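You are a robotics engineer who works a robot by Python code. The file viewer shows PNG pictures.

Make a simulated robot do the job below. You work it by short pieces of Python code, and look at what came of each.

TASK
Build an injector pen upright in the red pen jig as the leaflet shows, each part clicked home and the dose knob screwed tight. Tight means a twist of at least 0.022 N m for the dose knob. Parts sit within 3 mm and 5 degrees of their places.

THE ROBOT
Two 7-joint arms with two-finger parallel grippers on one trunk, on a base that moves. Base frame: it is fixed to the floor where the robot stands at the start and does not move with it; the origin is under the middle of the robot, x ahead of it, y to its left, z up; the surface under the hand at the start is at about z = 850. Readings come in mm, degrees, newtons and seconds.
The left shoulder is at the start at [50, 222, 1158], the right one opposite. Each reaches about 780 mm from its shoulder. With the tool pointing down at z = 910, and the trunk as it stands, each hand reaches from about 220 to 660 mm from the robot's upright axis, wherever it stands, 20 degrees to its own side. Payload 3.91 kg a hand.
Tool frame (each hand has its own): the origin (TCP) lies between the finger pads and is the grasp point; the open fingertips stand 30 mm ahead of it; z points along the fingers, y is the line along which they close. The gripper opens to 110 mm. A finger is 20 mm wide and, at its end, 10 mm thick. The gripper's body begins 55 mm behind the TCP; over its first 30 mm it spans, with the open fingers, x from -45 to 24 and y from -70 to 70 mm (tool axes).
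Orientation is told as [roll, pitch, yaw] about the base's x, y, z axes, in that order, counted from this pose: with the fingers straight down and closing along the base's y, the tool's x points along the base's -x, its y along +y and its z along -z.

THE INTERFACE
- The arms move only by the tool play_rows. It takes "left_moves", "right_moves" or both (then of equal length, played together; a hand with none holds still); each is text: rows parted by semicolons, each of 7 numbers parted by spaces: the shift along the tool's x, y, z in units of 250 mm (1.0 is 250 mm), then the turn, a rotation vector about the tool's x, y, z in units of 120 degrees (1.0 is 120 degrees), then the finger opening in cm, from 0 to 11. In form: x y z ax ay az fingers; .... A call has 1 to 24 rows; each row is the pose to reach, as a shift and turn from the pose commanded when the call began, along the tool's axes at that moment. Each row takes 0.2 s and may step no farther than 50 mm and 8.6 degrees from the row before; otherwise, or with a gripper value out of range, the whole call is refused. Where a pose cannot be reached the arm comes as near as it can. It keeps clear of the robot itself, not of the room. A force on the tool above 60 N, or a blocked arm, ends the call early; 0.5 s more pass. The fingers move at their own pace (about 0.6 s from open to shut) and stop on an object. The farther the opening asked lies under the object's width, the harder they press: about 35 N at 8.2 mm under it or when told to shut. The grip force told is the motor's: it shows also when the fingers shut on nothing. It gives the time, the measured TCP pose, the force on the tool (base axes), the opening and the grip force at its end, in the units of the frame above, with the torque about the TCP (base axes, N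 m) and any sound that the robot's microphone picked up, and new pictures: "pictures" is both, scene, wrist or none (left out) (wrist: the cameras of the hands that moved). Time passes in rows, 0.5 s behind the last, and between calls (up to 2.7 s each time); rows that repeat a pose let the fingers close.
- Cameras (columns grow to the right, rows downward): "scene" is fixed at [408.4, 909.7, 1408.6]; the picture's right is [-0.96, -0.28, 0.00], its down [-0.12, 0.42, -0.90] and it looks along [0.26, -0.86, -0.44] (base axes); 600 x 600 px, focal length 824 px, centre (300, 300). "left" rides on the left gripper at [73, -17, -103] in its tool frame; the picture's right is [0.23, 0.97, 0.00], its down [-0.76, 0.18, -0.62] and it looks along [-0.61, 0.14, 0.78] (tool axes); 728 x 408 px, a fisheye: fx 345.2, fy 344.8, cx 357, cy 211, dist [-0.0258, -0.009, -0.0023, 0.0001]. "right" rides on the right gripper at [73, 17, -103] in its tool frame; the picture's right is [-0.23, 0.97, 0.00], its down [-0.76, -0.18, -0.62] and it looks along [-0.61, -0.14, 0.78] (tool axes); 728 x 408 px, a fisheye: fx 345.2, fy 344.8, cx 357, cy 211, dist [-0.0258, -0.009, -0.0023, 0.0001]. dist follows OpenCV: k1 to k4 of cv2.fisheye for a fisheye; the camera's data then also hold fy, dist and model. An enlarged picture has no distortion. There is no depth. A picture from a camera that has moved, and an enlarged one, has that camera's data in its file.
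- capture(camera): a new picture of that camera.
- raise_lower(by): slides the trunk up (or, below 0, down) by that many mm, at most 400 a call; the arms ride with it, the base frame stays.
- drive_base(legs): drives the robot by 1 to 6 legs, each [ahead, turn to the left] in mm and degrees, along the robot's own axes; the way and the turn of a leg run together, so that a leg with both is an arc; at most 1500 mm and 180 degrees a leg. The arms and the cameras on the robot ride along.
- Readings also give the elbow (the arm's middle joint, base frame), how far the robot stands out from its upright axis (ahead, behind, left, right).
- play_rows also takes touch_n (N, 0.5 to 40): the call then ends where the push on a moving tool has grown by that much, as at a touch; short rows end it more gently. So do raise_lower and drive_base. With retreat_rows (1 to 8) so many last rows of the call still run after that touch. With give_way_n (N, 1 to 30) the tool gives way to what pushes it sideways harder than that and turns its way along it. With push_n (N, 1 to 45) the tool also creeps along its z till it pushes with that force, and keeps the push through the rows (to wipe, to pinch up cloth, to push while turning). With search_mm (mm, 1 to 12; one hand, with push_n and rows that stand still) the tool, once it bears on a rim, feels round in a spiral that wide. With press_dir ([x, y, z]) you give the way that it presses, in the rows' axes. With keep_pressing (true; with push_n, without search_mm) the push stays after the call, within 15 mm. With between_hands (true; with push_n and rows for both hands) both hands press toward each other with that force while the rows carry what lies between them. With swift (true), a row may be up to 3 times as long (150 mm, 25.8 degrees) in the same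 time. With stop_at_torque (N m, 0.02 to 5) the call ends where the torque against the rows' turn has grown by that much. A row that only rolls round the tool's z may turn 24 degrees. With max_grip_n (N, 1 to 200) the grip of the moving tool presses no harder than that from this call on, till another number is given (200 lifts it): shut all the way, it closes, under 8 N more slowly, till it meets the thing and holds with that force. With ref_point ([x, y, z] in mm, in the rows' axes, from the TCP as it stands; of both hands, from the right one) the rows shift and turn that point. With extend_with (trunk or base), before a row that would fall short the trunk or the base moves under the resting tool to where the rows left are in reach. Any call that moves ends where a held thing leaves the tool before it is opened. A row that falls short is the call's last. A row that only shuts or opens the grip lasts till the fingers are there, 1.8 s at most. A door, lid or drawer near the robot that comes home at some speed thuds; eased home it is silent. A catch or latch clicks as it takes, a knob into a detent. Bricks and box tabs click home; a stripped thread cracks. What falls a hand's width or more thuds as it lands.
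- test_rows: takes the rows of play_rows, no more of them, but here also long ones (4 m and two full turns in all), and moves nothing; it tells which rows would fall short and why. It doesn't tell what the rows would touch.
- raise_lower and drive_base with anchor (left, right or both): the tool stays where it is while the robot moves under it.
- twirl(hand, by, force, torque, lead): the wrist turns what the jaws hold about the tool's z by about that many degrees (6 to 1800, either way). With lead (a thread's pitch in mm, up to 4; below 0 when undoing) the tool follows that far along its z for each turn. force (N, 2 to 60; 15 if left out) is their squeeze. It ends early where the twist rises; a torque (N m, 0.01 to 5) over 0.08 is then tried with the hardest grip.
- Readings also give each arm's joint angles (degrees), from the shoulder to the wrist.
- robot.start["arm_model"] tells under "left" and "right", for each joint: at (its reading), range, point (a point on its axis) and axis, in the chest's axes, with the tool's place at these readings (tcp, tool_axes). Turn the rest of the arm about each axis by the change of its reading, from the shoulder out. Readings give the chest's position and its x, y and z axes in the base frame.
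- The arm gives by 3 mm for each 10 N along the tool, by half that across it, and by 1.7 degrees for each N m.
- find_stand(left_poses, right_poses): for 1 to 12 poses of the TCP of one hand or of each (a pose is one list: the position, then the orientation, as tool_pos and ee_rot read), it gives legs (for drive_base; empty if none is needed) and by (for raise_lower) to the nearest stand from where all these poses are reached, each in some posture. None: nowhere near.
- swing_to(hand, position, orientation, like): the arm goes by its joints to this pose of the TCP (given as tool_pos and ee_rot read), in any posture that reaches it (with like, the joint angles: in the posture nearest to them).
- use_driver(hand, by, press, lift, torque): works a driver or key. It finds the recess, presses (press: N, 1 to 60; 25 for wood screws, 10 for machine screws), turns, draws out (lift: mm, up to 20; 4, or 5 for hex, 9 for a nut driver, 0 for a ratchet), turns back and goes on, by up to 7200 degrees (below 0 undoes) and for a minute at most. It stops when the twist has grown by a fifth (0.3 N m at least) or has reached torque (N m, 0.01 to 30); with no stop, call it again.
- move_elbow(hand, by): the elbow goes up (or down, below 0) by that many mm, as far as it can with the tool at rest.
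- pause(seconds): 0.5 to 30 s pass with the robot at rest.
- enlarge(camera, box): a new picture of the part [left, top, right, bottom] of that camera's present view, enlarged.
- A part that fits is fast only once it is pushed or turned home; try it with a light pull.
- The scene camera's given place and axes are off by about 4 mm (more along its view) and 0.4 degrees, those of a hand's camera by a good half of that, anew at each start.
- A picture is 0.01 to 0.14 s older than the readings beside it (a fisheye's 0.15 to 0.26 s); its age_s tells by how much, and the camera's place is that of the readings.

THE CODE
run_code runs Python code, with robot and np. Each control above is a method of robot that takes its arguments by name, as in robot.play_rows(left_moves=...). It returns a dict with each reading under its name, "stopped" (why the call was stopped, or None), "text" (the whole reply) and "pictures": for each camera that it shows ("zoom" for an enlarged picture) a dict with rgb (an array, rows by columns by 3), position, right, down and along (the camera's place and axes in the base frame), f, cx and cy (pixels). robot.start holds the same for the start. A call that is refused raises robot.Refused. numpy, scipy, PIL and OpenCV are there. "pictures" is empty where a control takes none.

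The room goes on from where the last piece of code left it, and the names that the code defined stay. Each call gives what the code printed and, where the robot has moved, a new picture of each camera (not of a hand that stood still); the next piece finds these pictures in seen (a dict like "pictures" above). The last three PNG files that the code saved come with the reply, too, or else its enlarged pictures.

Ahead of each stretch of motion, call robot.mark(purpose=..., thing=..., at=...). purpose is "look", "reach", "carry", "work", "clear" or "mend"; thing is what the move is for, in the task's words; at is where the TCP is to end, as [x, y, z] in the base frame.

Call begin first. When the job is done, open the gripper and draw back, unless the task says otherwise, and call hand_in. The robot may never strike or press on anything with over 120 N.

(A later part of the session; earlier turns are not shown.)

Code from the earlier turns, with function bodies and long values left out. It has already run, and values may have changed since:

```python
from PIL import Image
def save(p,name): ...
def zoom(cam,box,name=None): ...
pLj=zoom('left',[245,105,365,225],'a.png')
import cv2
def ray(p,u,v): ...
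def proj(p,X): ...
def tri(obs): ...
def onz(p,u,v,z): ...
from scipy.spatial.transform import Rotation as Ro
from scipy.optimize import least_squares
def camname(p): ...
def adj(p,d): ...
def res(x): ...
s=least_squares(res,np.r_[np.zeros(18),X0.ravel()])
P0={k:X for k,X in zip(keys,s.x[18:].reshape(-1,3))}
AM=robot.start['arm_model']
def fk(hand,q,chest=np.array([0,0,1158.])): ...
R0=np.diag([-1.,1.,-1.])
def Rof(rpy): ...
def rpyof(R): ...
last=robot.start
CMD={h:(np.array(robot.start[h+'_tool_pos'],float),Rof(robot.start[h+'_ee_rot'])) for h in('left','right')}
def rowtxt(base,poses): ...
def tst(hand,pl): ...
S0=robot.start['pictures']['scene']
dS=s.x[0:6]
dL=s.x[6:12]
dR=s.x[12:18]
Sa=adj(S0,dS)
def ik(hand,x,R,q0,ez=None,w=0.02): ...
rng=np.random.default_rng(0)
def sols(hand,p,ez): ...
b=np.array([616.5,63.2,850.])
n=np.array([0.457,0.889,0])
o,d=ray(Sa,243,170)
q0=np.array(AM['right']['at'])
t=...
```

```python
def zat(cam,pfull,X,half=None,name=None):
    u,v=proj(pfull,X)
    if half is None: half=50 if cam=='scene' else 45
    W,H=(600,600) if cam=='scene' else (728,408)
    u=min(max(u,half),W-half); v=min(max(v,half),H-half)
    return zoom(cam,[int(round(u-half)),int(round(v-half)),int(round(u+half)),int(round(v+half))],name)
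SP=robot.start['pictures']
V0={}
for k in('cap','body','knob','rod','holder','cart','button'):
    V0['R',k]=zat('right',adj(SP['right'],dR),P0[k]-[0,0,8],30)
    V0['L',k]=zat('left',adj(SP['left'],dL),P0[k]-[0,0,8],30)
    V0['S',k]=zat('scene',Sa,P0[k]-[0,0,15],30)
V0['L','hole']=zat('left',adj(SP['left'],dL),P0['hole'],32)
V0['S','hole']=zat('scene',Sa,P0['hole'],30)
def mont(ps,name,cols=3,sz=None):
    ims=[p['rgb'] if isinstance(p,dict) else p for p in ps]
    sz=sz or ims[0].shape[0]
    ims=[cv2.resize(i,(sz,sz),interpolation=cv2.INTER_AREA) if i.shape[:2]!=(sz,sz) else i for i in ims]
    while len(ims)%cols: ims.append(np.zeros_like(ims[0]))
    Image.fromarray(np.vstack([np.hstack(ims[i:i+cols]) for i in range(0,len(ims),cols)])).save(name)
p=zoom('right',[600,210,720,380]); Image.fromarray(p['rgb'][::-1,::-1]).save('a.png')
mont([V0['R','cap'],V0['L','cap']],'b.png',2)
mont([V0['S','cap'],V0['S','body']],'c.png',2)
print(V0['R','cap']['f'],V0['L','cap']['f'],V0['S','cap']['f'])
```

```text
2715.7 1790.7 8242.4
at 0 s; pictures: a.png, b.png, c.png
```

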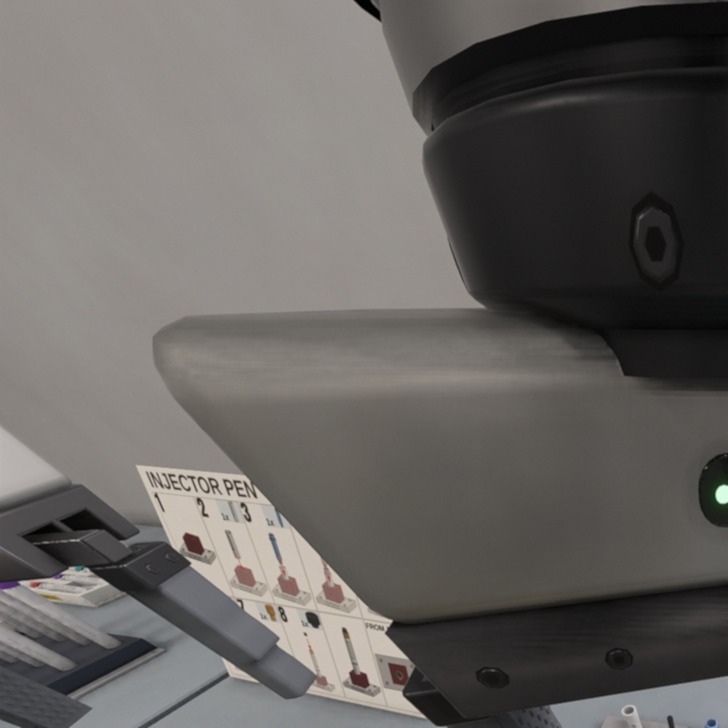

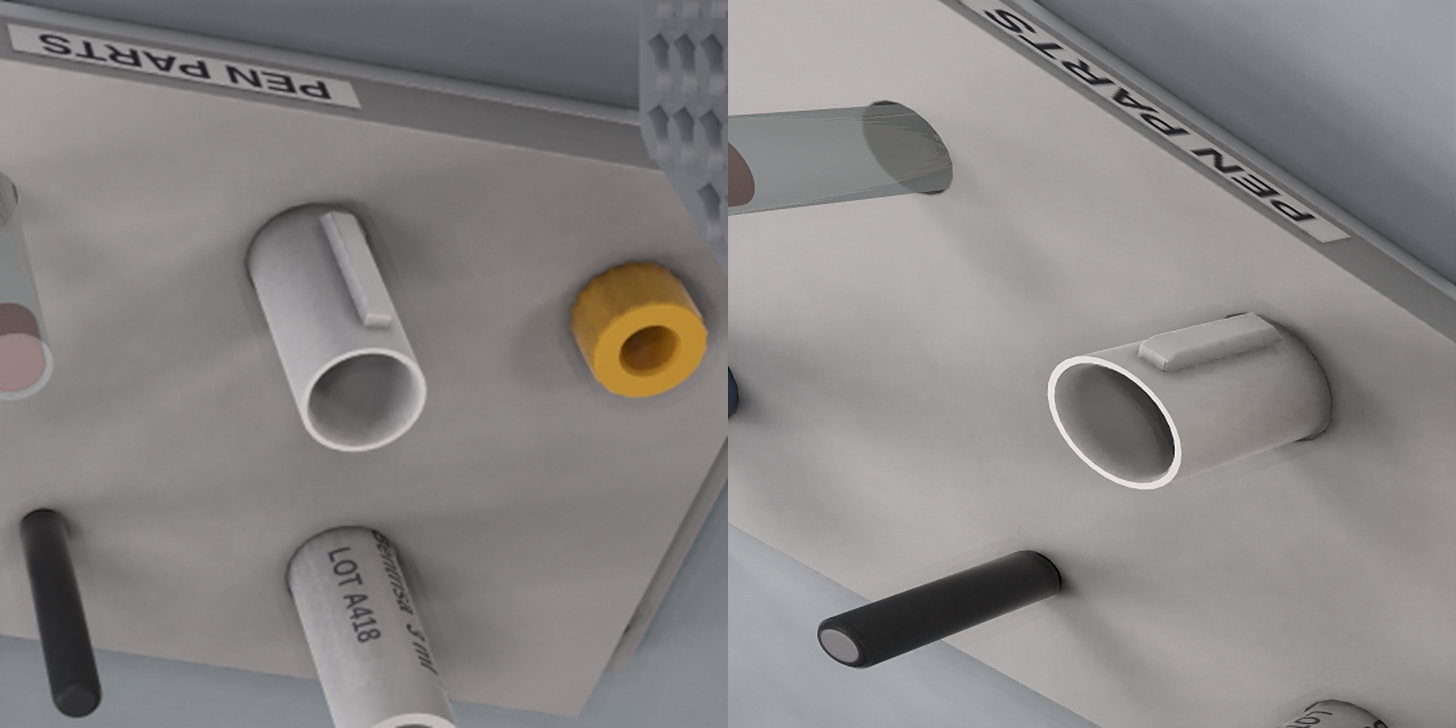

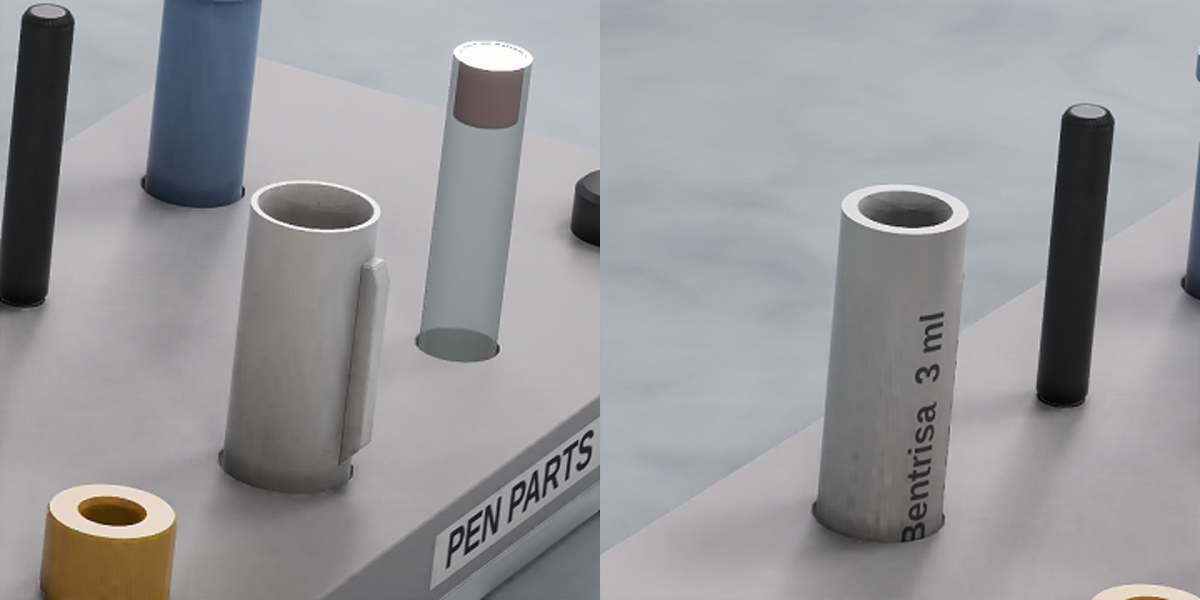

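```python
from scipy.ndimage import map_coordinates, gaussian_filter, gaussian_filter1d
def projN(p,X):
    d=np.asarray(X,float)-np.array(p['position'])
    c=np.stack([d@p['right'],d@p['down'],d@p['along']],-1)
    if 'dist' in p:
        r=np.hypot(c[...,0],c[...,1]); th=np.arctan2(r,c[...,2]); k=p['dist']
        td=th*(1+k[0]*th**2+k[1]*th**4+k[2]*th**6+k[3]*th**8)
        return np.stack([p['cx']+p['f']*td*c[...,0]/r, p['cy']+p['fy']*td*c[...,1]/r],-1)
    return np.stack([p['cx']+p['f']*c[...,0]/c[...,2], p['cy']+p['f']*c[...,1]/c[...,2]],-1)
def samp(p,X):
    uv=projN(p,X)-0.5
    return np.stack([map_coordinates(p['rgb'][...,c].astype(float),[uv[...,1],uv[...,0]],order=1,mode='nearest') for c in range(3)],-1)
YAW=-23.5
def rect(p,C,half=15,n=480,yaw=None,grid=5):
    # top view on the plane z=C[2]; picture up = away from robot along yaw, picture left = +y side
    yaw=YAW if yaw is None else yaw
    ex=np.array([np.cos(np.radians(yaw)),np.sin(np.radians(yaw)),0]); ey=np.array([-ex[1],ex[0],0])
    t=(np.arange(n)+.5)/n*2*half-half
    X=np.array(C)[None,None]-t[:,None,None]*ex-t[None,:,None]*ey
    im=np.ascontiguousarray(samp(p,X).clip(0,255).astype(np.uint8))
    if grid:
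        for g in np.arange(-(half//grid)*grid,half+.1,grid):
            i=int(round((g+half)/2/half*n))
            for h in np.arange(-(half//grid)*grid,half+.1,grid):
                j=int(round((h+half)/2/half*n)); cv2.drawMarker(im,(i,j),(0,255,0) if g or h else (255,0,0),cv2.MARKER_CROSS,7,1)
    return im
def fitcirc(p,C,r,win=0.6,sign=0,arc=(0,360),it=3,n=90):
    C=np.array(C,float)
    for _ in range(it):
        a=np.radians(np.linspace(arc[0],arc[1],n,endpoint=False)); rr=np.linspace(-win,win,61)
        U=np.stack([np.cos(a),np.sin(a),0*a],-1)
        I=samp(p,C+U[:,None]*(r+rr)[None,:,None])
        G=gaussian_filter1d(I,2.5,axis=1,order=1,mode='nearest')
        g=np.linalg.norm(G,axis=-1) if sign==0 else (sign*G.sum(-1)).clip(0)
        j=g.argmax(1); w=g.max(1); w=np.minimum(w/np.median(w),1.5)
        Q=U[:,:2]*(r+rr[j])[:,None]
        s_=least_squares(lambda x:(np.linalg.norm(Q-x[:2],axis=1)-x[2])*w,[0,0,r],loss='soft_l1',f_scale=0.05)
        C[:2]+=s_.x[:2]; r=s_.x[2]
    return C,r,np.median(np.abs(s_.fun))
DD={'S':dS,'L':dL,'R':dR}
ims=[]
for c,k in(('L','cap'),('R','cap'),('L','hole'),('L','body'),('L','holder'),('L','knob')):
    ims.append(rect(adj(V0[c,k],DD[c]),P0[k],half=25 if k=='hole' else 15))
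mont(ims,'a.png',3)
ims=[]
for c,k in(('L','cart'),('L','rod'),('L','button'),('R','cart'),('R','rod'),('R','button')):
    ims.append(rect(adj(V0[c,k],DD[c]),P0[k]))
mont(ims,'b.png',3)
```

```text
at 0 s; pictures: a.png, b.png
```

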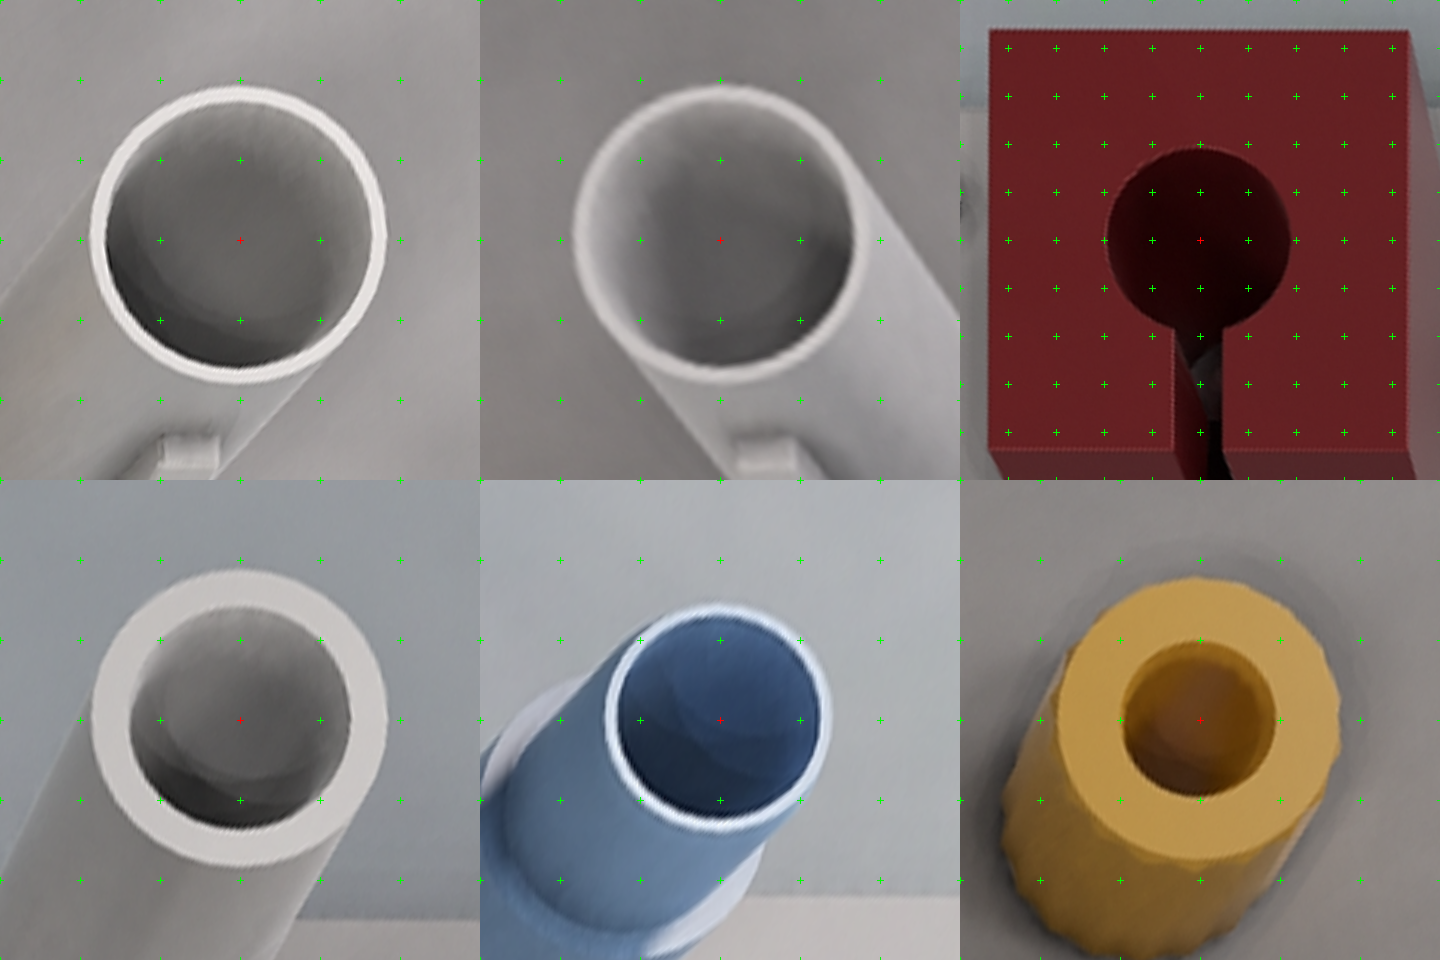

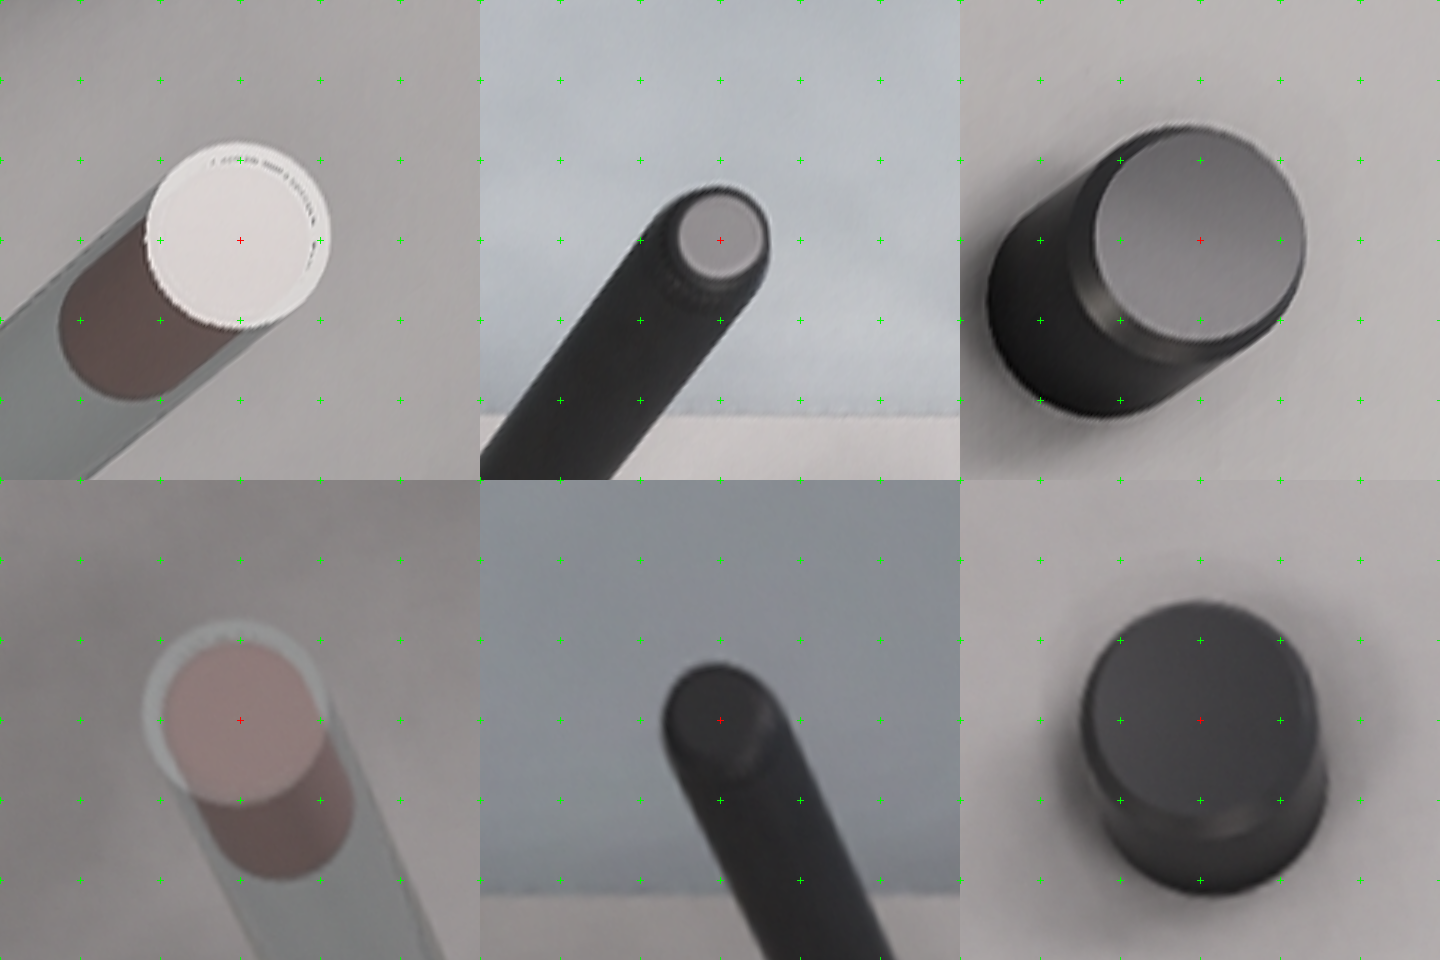

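```python
b=np.array([616.5,63.2,850.]); e1=np.array([-0.457,-0.889,0]); e2=np.array([745.5,-3.1,1115.3])-b; e2-=e1*(e2@e1); print(np.linalg.norm(e2)); e2/=np.linalg.norm(e2)
def leaf(u0,u1,v0,v1,ppm=8):
    C=np.array([b+u*e1+v*e2 for u in(u0,u1) for v in(v0,v1)]); uv=projN(Sa,C)
    lo=np.maximum(uv.min(0)-2,0); hi=np.minimum(uv.max(0)+2,600)
    p=adj(zoom('scene',[int(lo[0]),int(lo[1]),int(hi[0]),int(hi[1])]),dS)
    U=np.arange(u0,u1,1/ppm); V=np.arange(v1,v0,-1/ppm)
    return samp(p,b+U[None,:,None]*e1+V[:,None,None]*e2).clip(0,255).astype(np.uint8)
Image.fromarray(leaf(-430,0,0,310,3)).save('a.png')
Image.fromarray(leaf(-180,-85,5,145,8)).save('b.png')
Image.fromarray(np.hstack([leaf(-340+82*i,-340+82*(i+1),130,275,6) for i in range(4)])).save('c.png')
```

```text
302.358694018519
at 0 s; pictures: a.png, b.png, c.png
```

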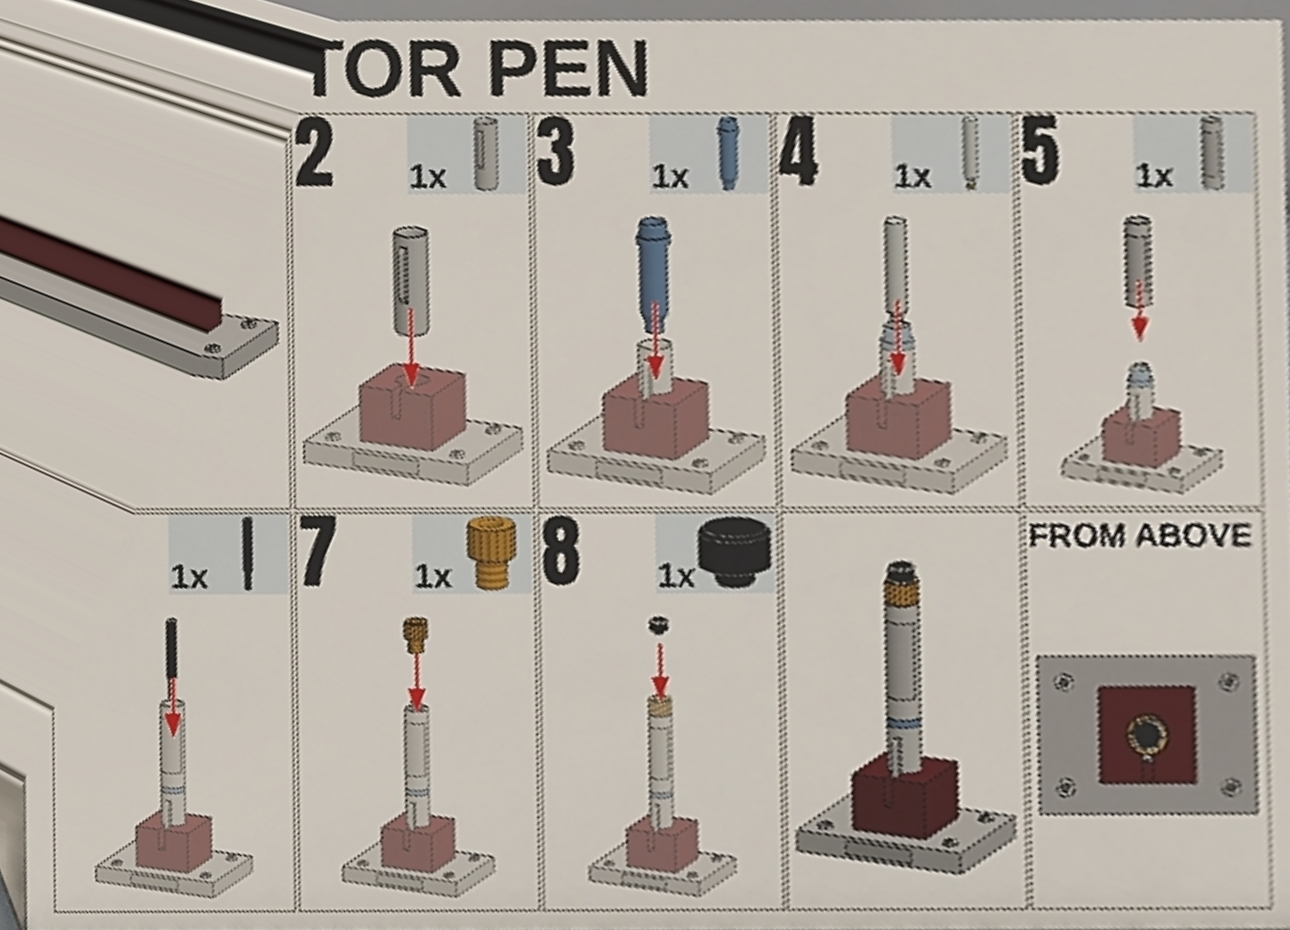

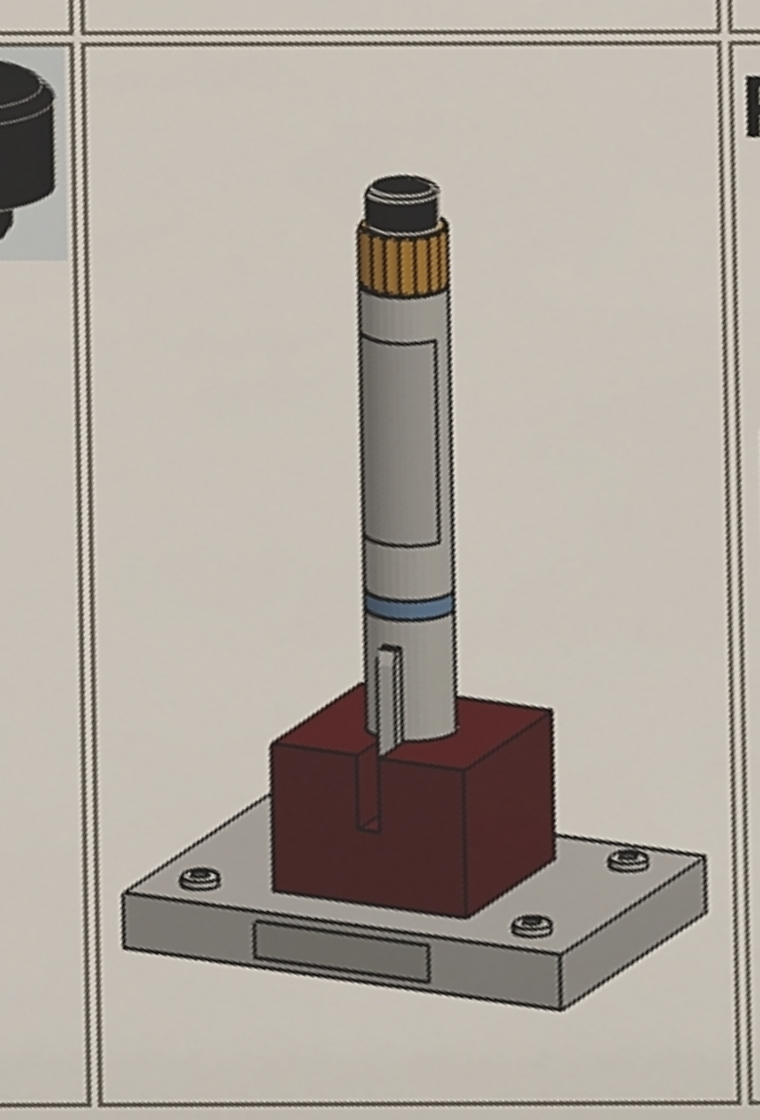

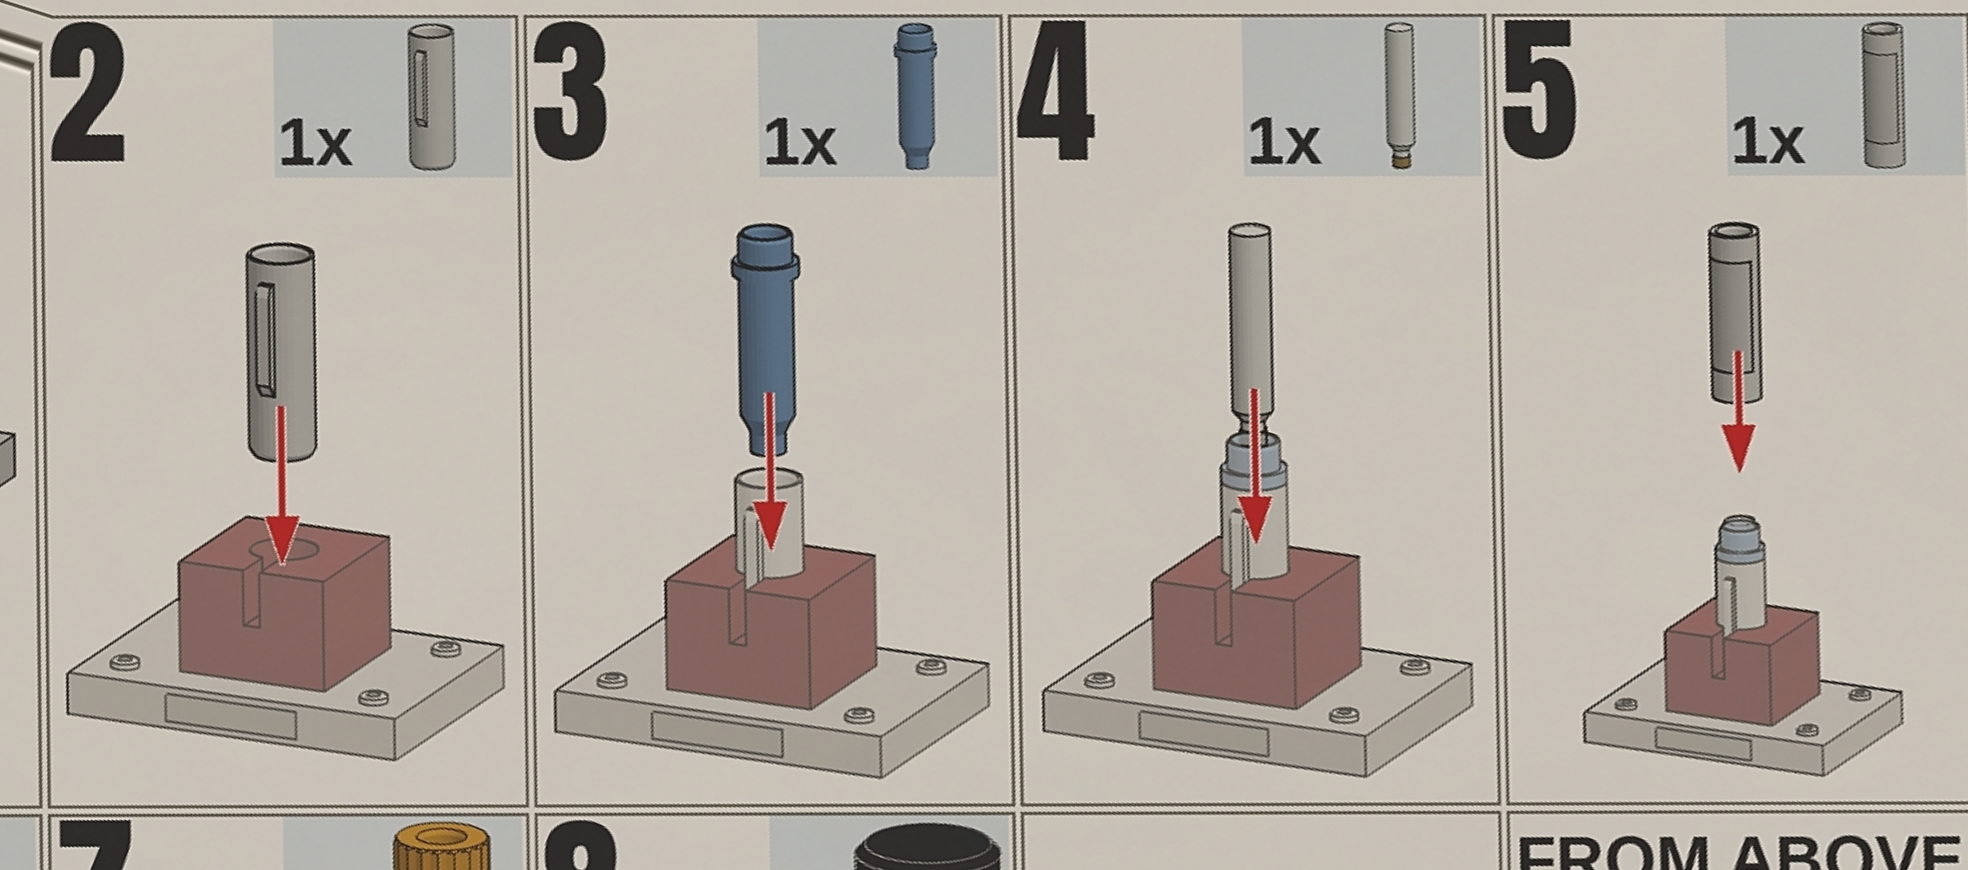

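```python
Image.fromarray(np.hstack([leaf(u-20,u+20,20,110,12) for u in(-372,-291,-210)])).save('a.png')
Image.fromarray(np.hstack([leaf(u-17,u+17,108,142,14) for u in(-347,-266,-185)])).save('b.png')
Image.fromarray(np.hstack([leaf(u-20,u+20,155,245,12) for u in(-212,-131,-50)])).save('c.png')
```

```text
at 0 s; pictures: a.png, b.png, c.png
```

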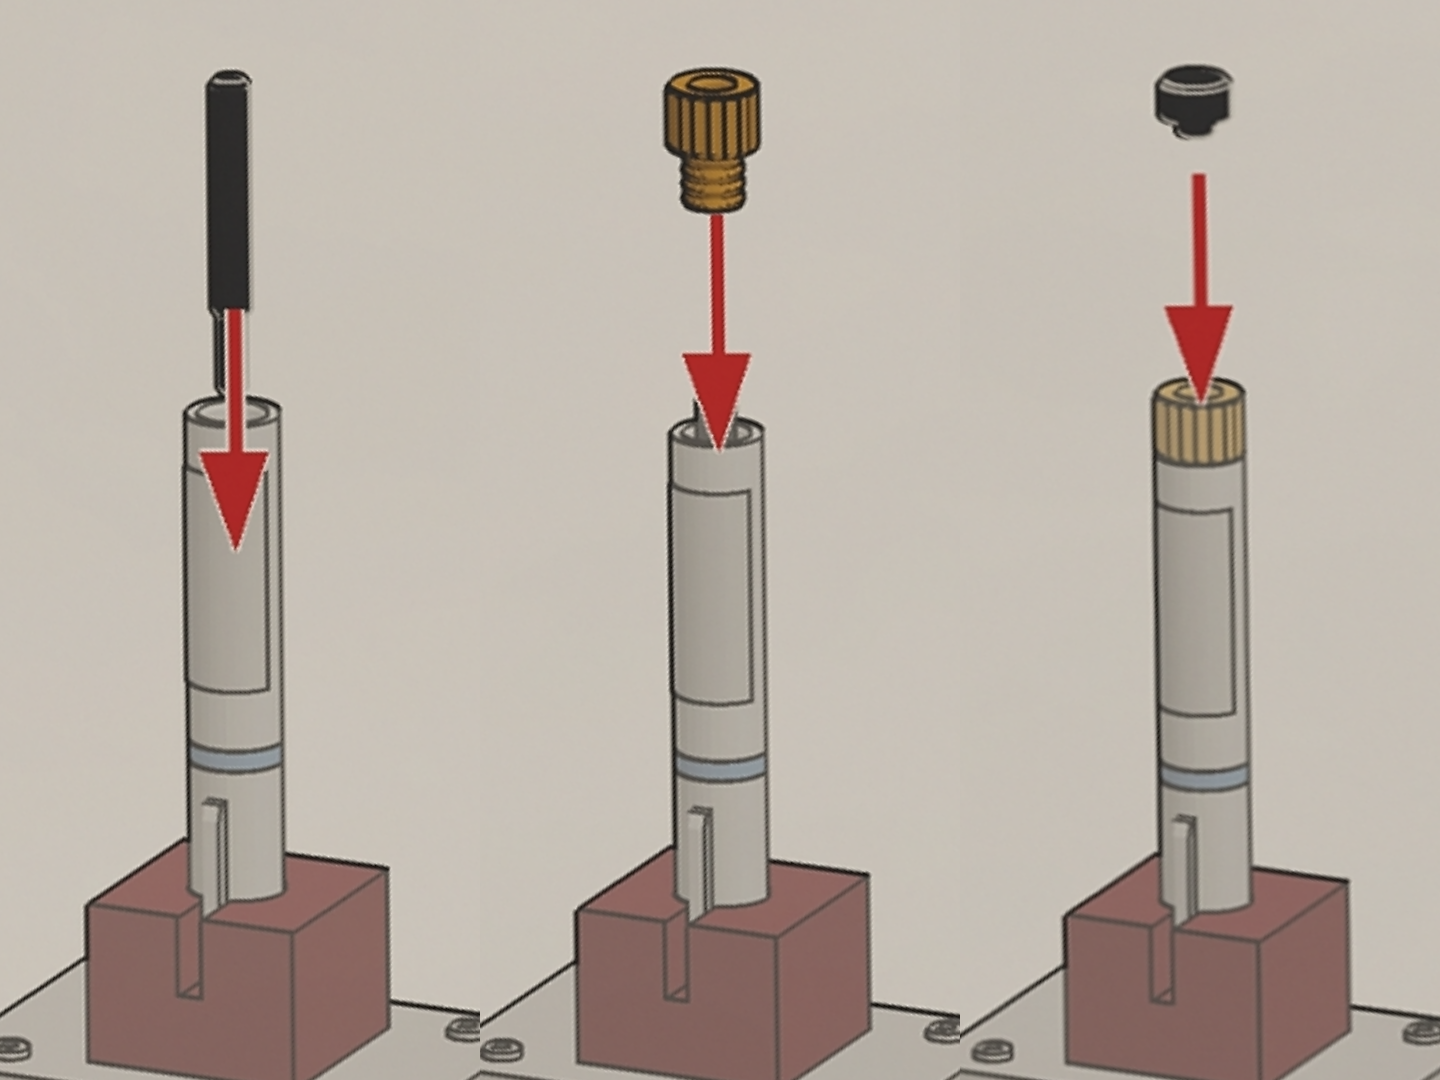

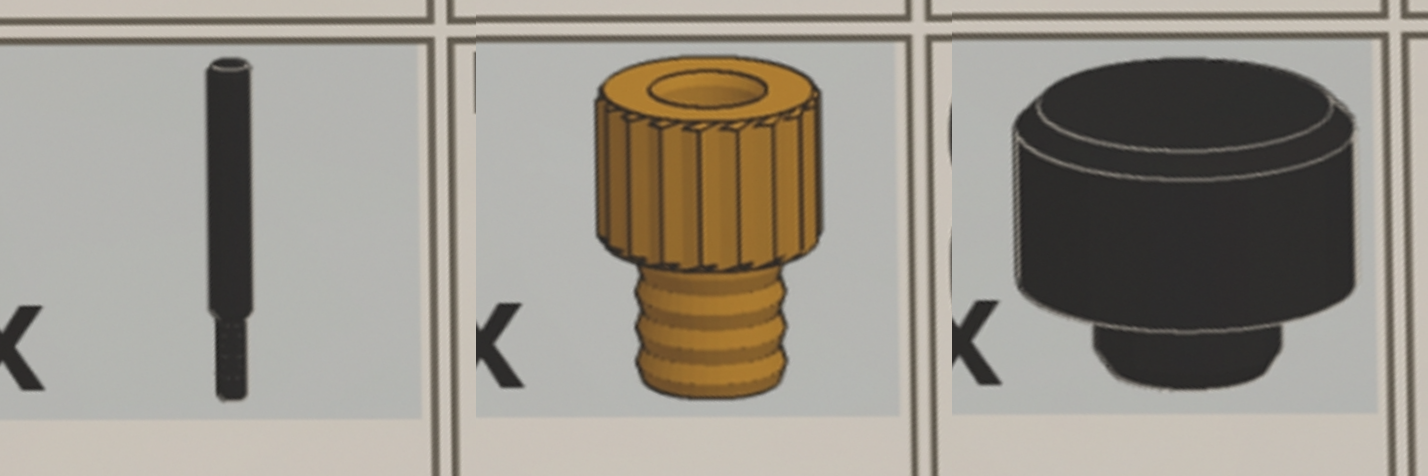

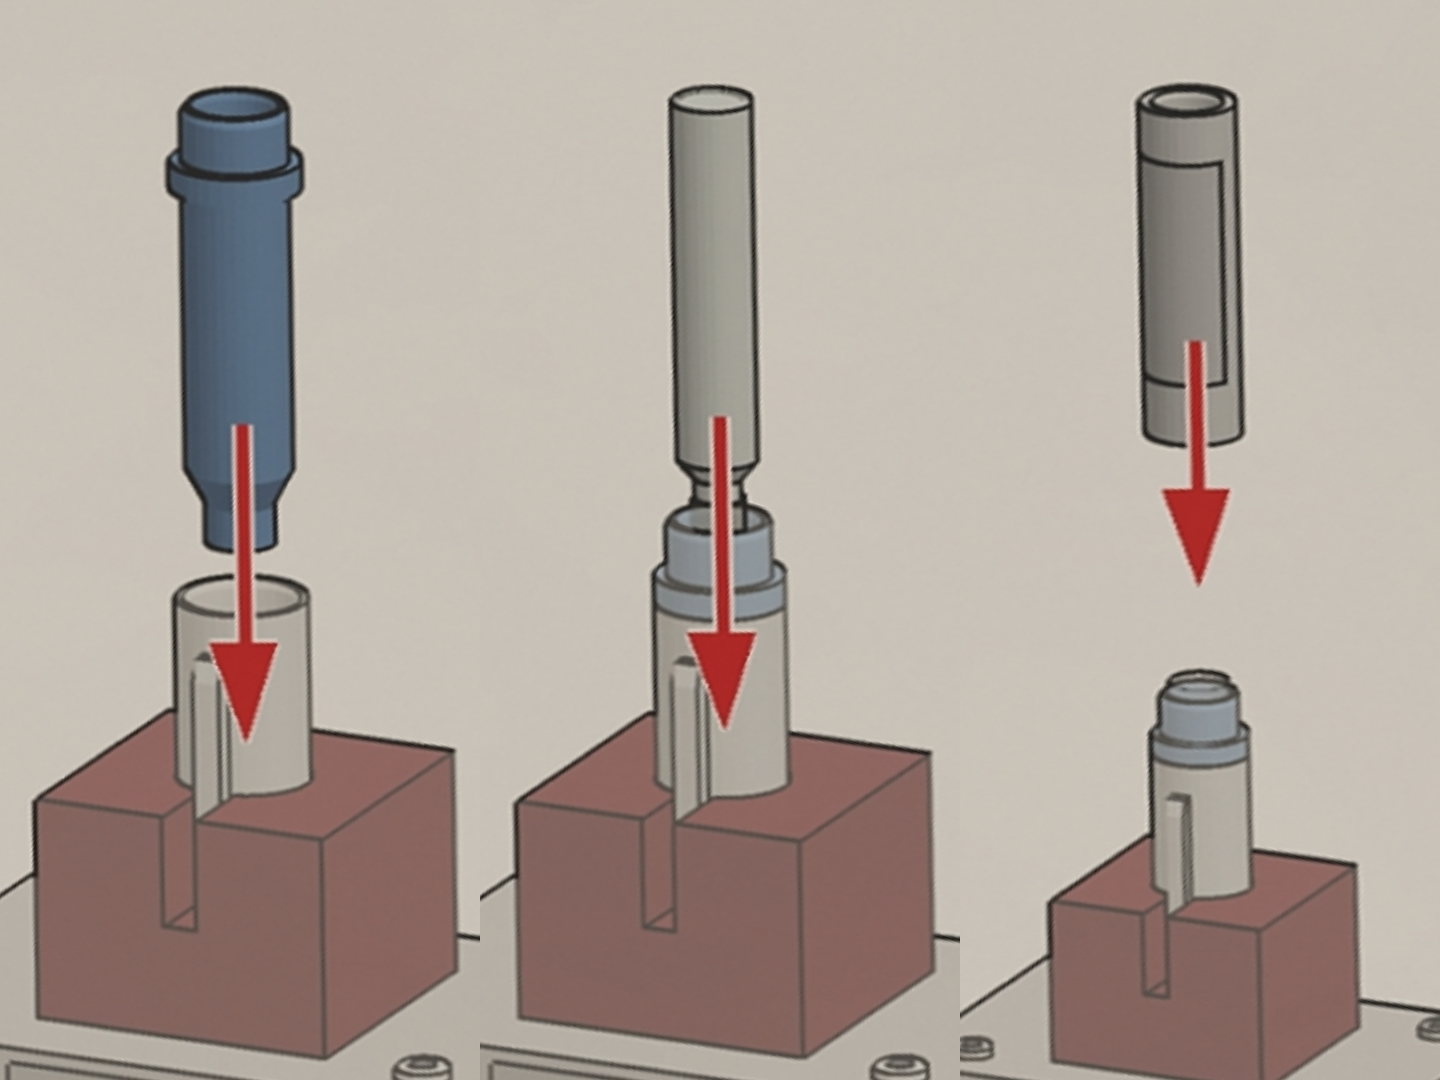

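```python
LOG=[]
def show(r,hands=('right',)):
    global last
    last=r; LOG.append(r['text'])
    print('t',r['clock'],'stopped:',r['stopped'])
    for h in hands:
        print(h,r[h+'_tool_pos'],r[h+'_ee_rot'],'F',r[h+'_force'],'M',r[h+'_moment'],'grip',r[h+'_grip_width'],r[h+'_finger_force'],'q',r[h+'_joint angles'])
    known=('clock','left_','right_','trunk','robot x','stands out','chest')
    for l in r['text'].split('\n'):
        if not l.startswith(known): print('  |',l)
tgt=[437.4,-232.2,1050]
q1,e,el=ik('right',np.array(tgt),Rof([0,0,YAW]),np.array([109,52,-103,104,-78,89,-106.]),1225,w=0.001)
robot.mark(purpose='reach',thing='pen cap',at=[437.4,-232.2,925])
r=robot.swing_to(hand='right',position=tgt,orientation=[0,0,YAW],like=[float(a) for a in q1])
show(r); print(r['text'])
CMD['right']=(np.array(tgt,float),Rof([0,0,YAW]))
```

```text
t 4.1 stopped: None
right [438.2, -231.8, 1050.0] [-0.1, 0.0, -23.6] F [0.0, -1.2, -0.1] M [0.01, -0.01, 0.0] grip 109.8 0.1 q [109.3, 51.2, -99.1, 102.7, -77.0, 93.3, -105.5]
clock: 4.1
left_tool_pos: [403.7, 2.7, 1129.8]
left_ee_rot: [0.0, -0.1, -0.1]
left_force: [0.3, 0.4, 0.0]
left_moment: [-0.02, -0.01, -0.02]
left_grip_width: 110.1
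left_finger_force: 0.1
left_joint angles: [108.7, 13.5, -82.1, 88.5, -71.8, 102.3, -101.8]
left_elbow: [328.2, 271.6, 1252.6]
right_tool_pos: [438.2, -231.8, 1050.0]
right_ee_rot: [-0.1, 0.0, -23.6]
right_force: [0.0, -1.2, -0.1]
right_moment: [0.01, -0.01, 0.0]
right_grip_width: 109.8
right_finger_force: 0.1
right_joint angles: [109.3, 51.2, -99.1, 102.7, -77.0, 93.3, -105.5]
right_elbow: [245.8, -442.2, 1219.4]
trunk travel left (down, up): [-400.0, 82.0]
robot x, y, heading: [-3.0, -1.6, -0.1]
stands out: [486.0, 293.0, 332.0, 508.0]
chest position: [-0.4, -0.4, 1156.1]
chest axes: [[1.0, 0.0, 0.0], [0.0, 1.0, 0.0], [0.0, 0.0, 1.0]]
at 4 s; pictures: scene, right
```

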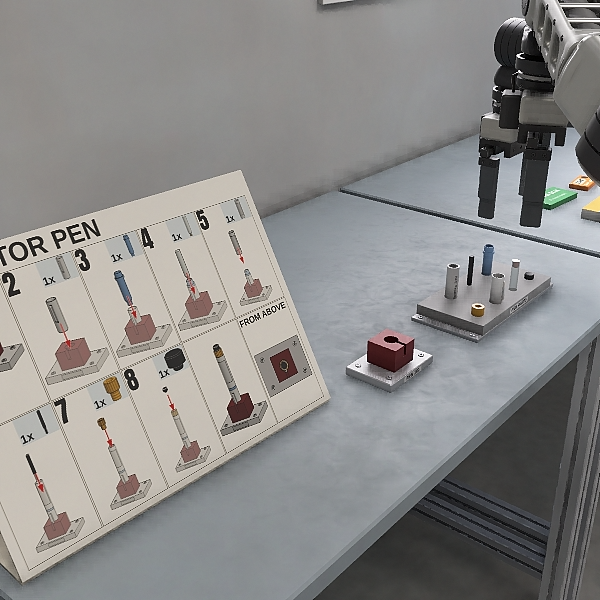

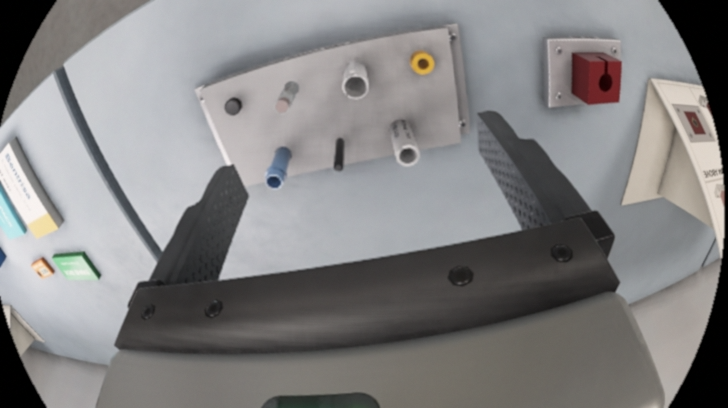

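```python
def camtool(p,r,h='right'):
    R=Rof(r[h+'_ee_rot']); x=np.array(r[h+'_tool_pos'])
    return R.T@(np.array(p['position'])-x), (R.T@np.array([p['right'],p['down'],p['along']]).T).T
print(*camtool(SP['right'],robot.start)); print(*camtool(seen['right'],last))
R1=seen['right']; r1=last
V1={}
for k in('cap','body','knob','rod','holder','cart','button'):
    V1['R',k]=zat('right',adj(R1,dR),P0[k]-[0,0,5],36)
V1['R','hole']=zat('right',adj(R1,dR),P0['hole'],36)
ks=('cap','body','knob','rod','holder','cart','button','hole')
mont([rect(adj(V1['R',k],dR),P0[k],half=25 if k=='hole' else 15,n=400) for k in ks],'a.png',4)
V1['Rf1']=zoom('right',[150,150,290,290]); V1['Rf2']=zoom('right',[455,95,595,235])
mont([V1['Rf1'],V1['Rf2']],'b.png',2)
V1['Sf']=zoom('scene',[455,135,555,235],'c.png')
```

```text
[  70.82816648   15.89608917 -103.32790127] [[-0.22620023  0.97409392 -0.00220012]
 [-0.76221056 -0.17835616 -0.62218966]
 [-0.60644604 -0.13907566  0.78284393]]
[  72.18431025   17.1731159  -102.73012919] [[-2.27815120e-01  9.73749994e-01  8.00487734e-04]
 [-7.61940576e-01 -1.77717986e-01 -6.22790772e-01]
 [-6.06239317e-01 -1.42347148e-01  7.82349634e-01]]
at 4 s; pictures: a.png, b.png, c.png
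```

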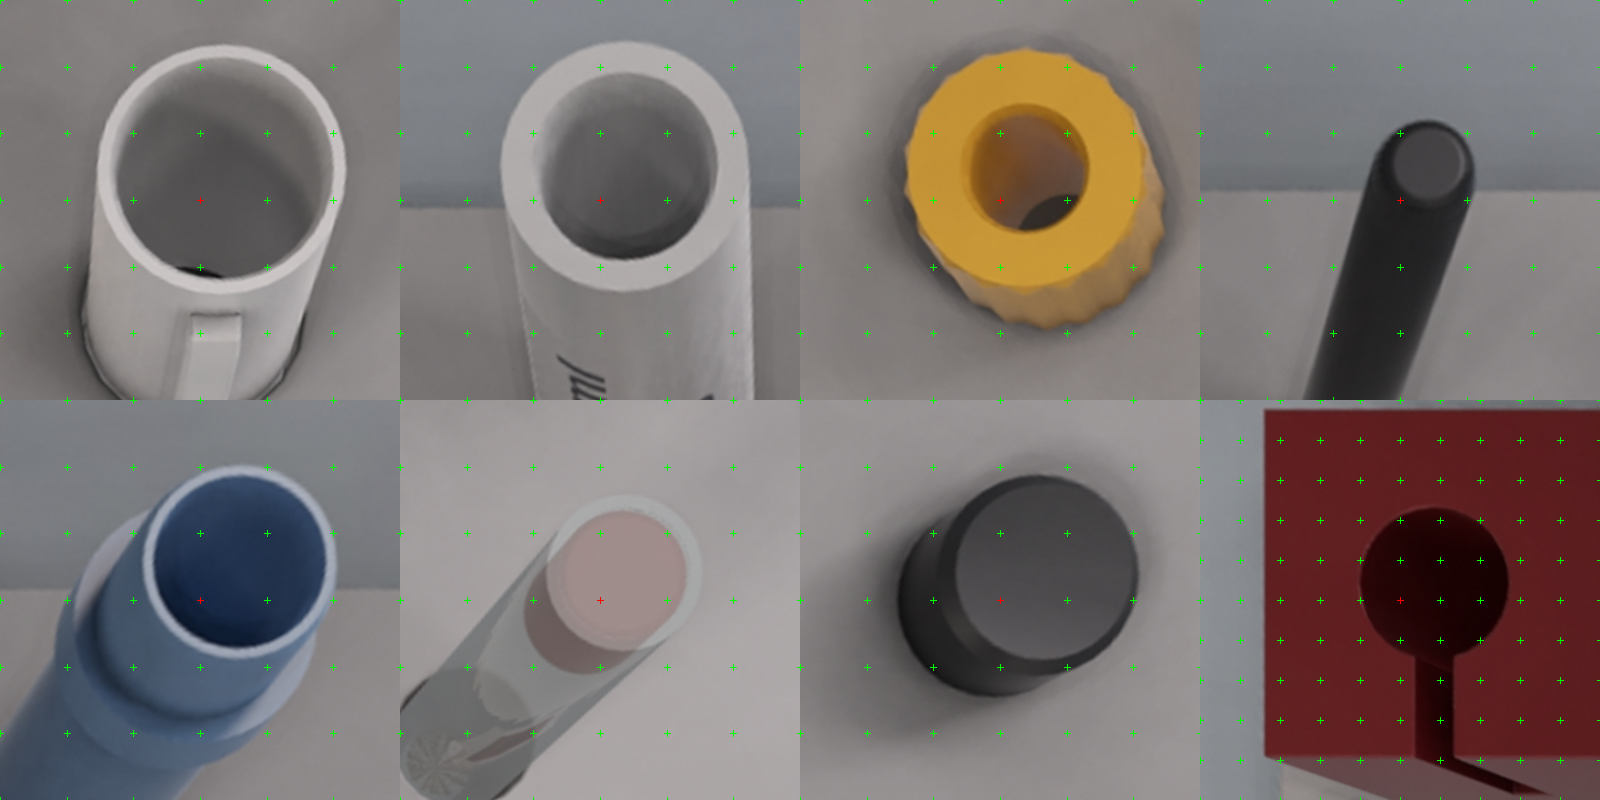

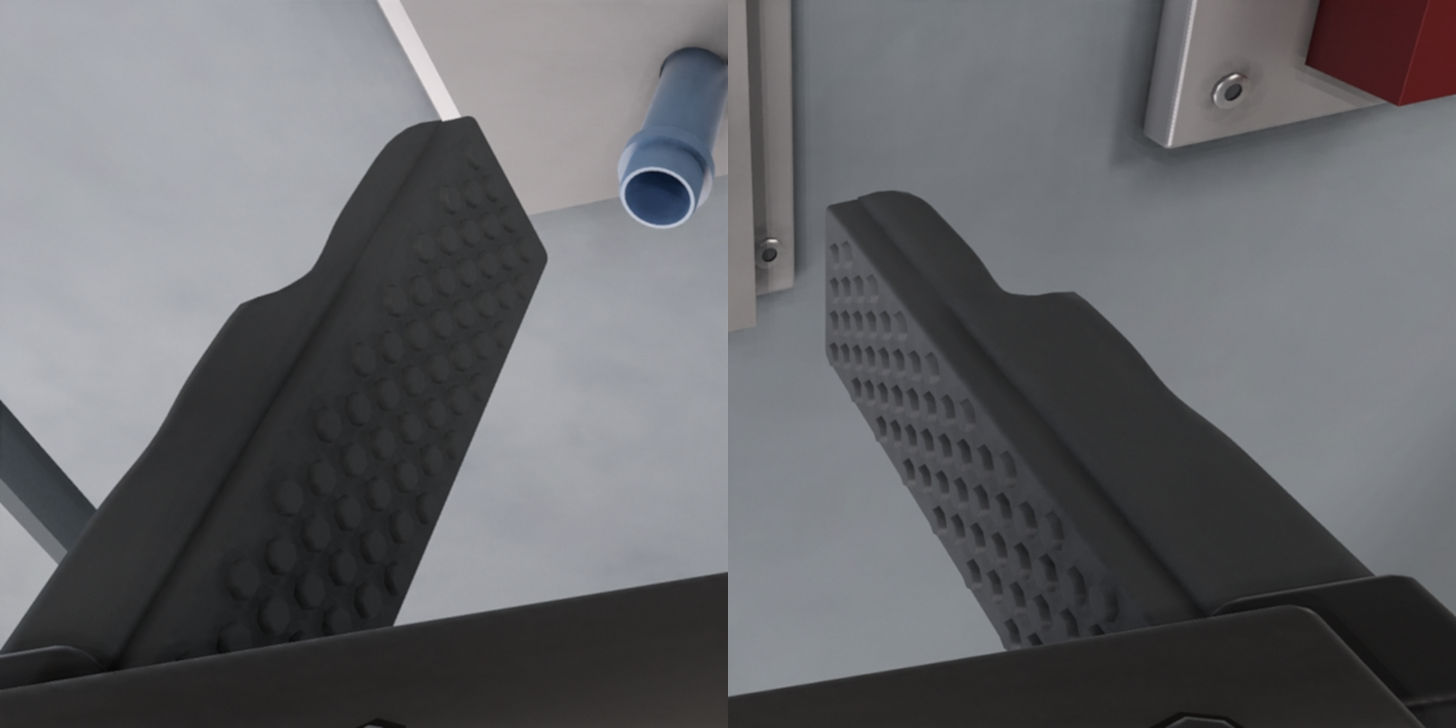

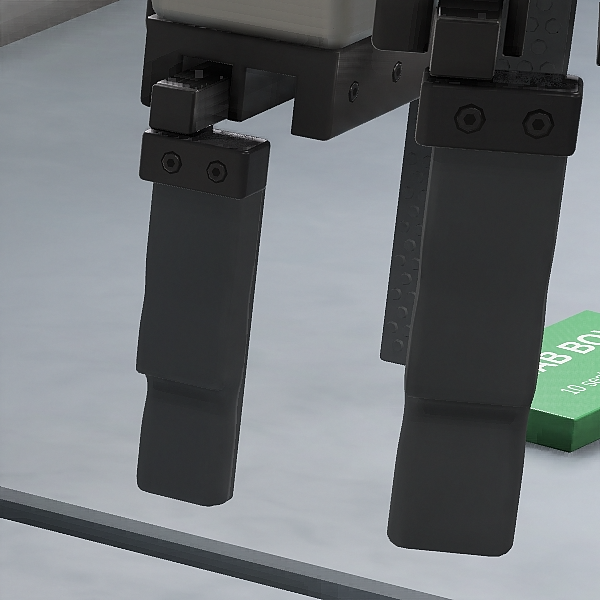

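```python
pl=zoom('left',[245,105,365,225])
print({k:v for k,v in pl.items() if k!='rgb'}); print({k:v for k,v in pLj.items() if k!='rgb'})
g=lambda p:cv2.cvtColor(p['rgb'],cv2.COLOR_RGB2GRAY).astype(np.float32)
print(cv2.phaseCorrelate(g(pl),g(pLj)))
print(*camtool(SP['left'],robot.start,'left')); print(*camtool(pl,last,'left'))
print({k:v for k,v in V1['Rf1'].items() if k!='rgb'}); print({k:v for k,v in R1.items() if k!='rgb'})
c=robot.capture(camera='right'); print(c.keys(), c['text'])
```

```text
{'position': array([ 329.8,  -15. , 1233.1]), 'right': array([-0.2275,  0.9738, -0.0019]), 'down': array([0.7601, 0.1788, 0.6248]), 'along': array([ 0.6087,  0.1407, -0.7808]), 'f': 1944.4, 'cx': 680.9, 'cy': 645.4, 'age_s': 0.231}
{'position': array([ 329.8,  -15. , 1232.8]), 'right': array([-0.2272,  0.9738, -0.0016]), 'down': array([0.7603, 0.1784, 0.6246]), 'along': array([ 0.6085,  0.1407, -0.781 ]), 'f': 1944.4, 'cx': 680.9, 'cy': 645.4, 'age_s': 0.25}
((2.9966173176667326, -1.4187139699492377), 0.9919908844528588)
[  73.68841567  -17.92895266 -103.42876801] [[ 0.2289017   0.97340198  0.00120049]
 [-0.76107645  0.1797267  -0.62327262]
 [-0.60688948  0.14176182  0.78206041]]
[  73.6885902   -17.82895281 -103.42876832] [[ 0.22920222  0.97340145  0.00149997]
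 [-0.7608761   0.18012635 -0.62347297]
 [-0.60708983  0.14176217  0.78186076]]
{'position': array([ 379. , -187. , 1152.7]), 'right': array([ 0.5986,  0.8011, -0.0025]), 'down': array([ 0.6275, -0.4669,  0.6231]), 'along': array([ 0.498 , -0.3744, -0.7821]), 'f': 1416.9, 'cx': 1006.4, 'cy': 318.6, 'age_s': 0.245}
{'position': array([ 379. , -187. , 1152.7]), 'right': array([ 0.5986,  0.8011, -0.0025]), 'down': array([ 0.6275, -0.4669,  0.6231]), 'along': array([ 0.498 , -0.3744, -0.7821]), 'f': 345.2, 'cx': 357.0, 'cy': 211.0, 'fy': 344.8, 'dist': array([-0.0258, -0.009 , -0.0023,  0.0001]), 'model': 'fisheye', 'age_s': 0.245}
dict_keys(['stopped', 'text', 'taken', 'pictures']) taken
at 4 s; pictures: 106_zoom.png
```

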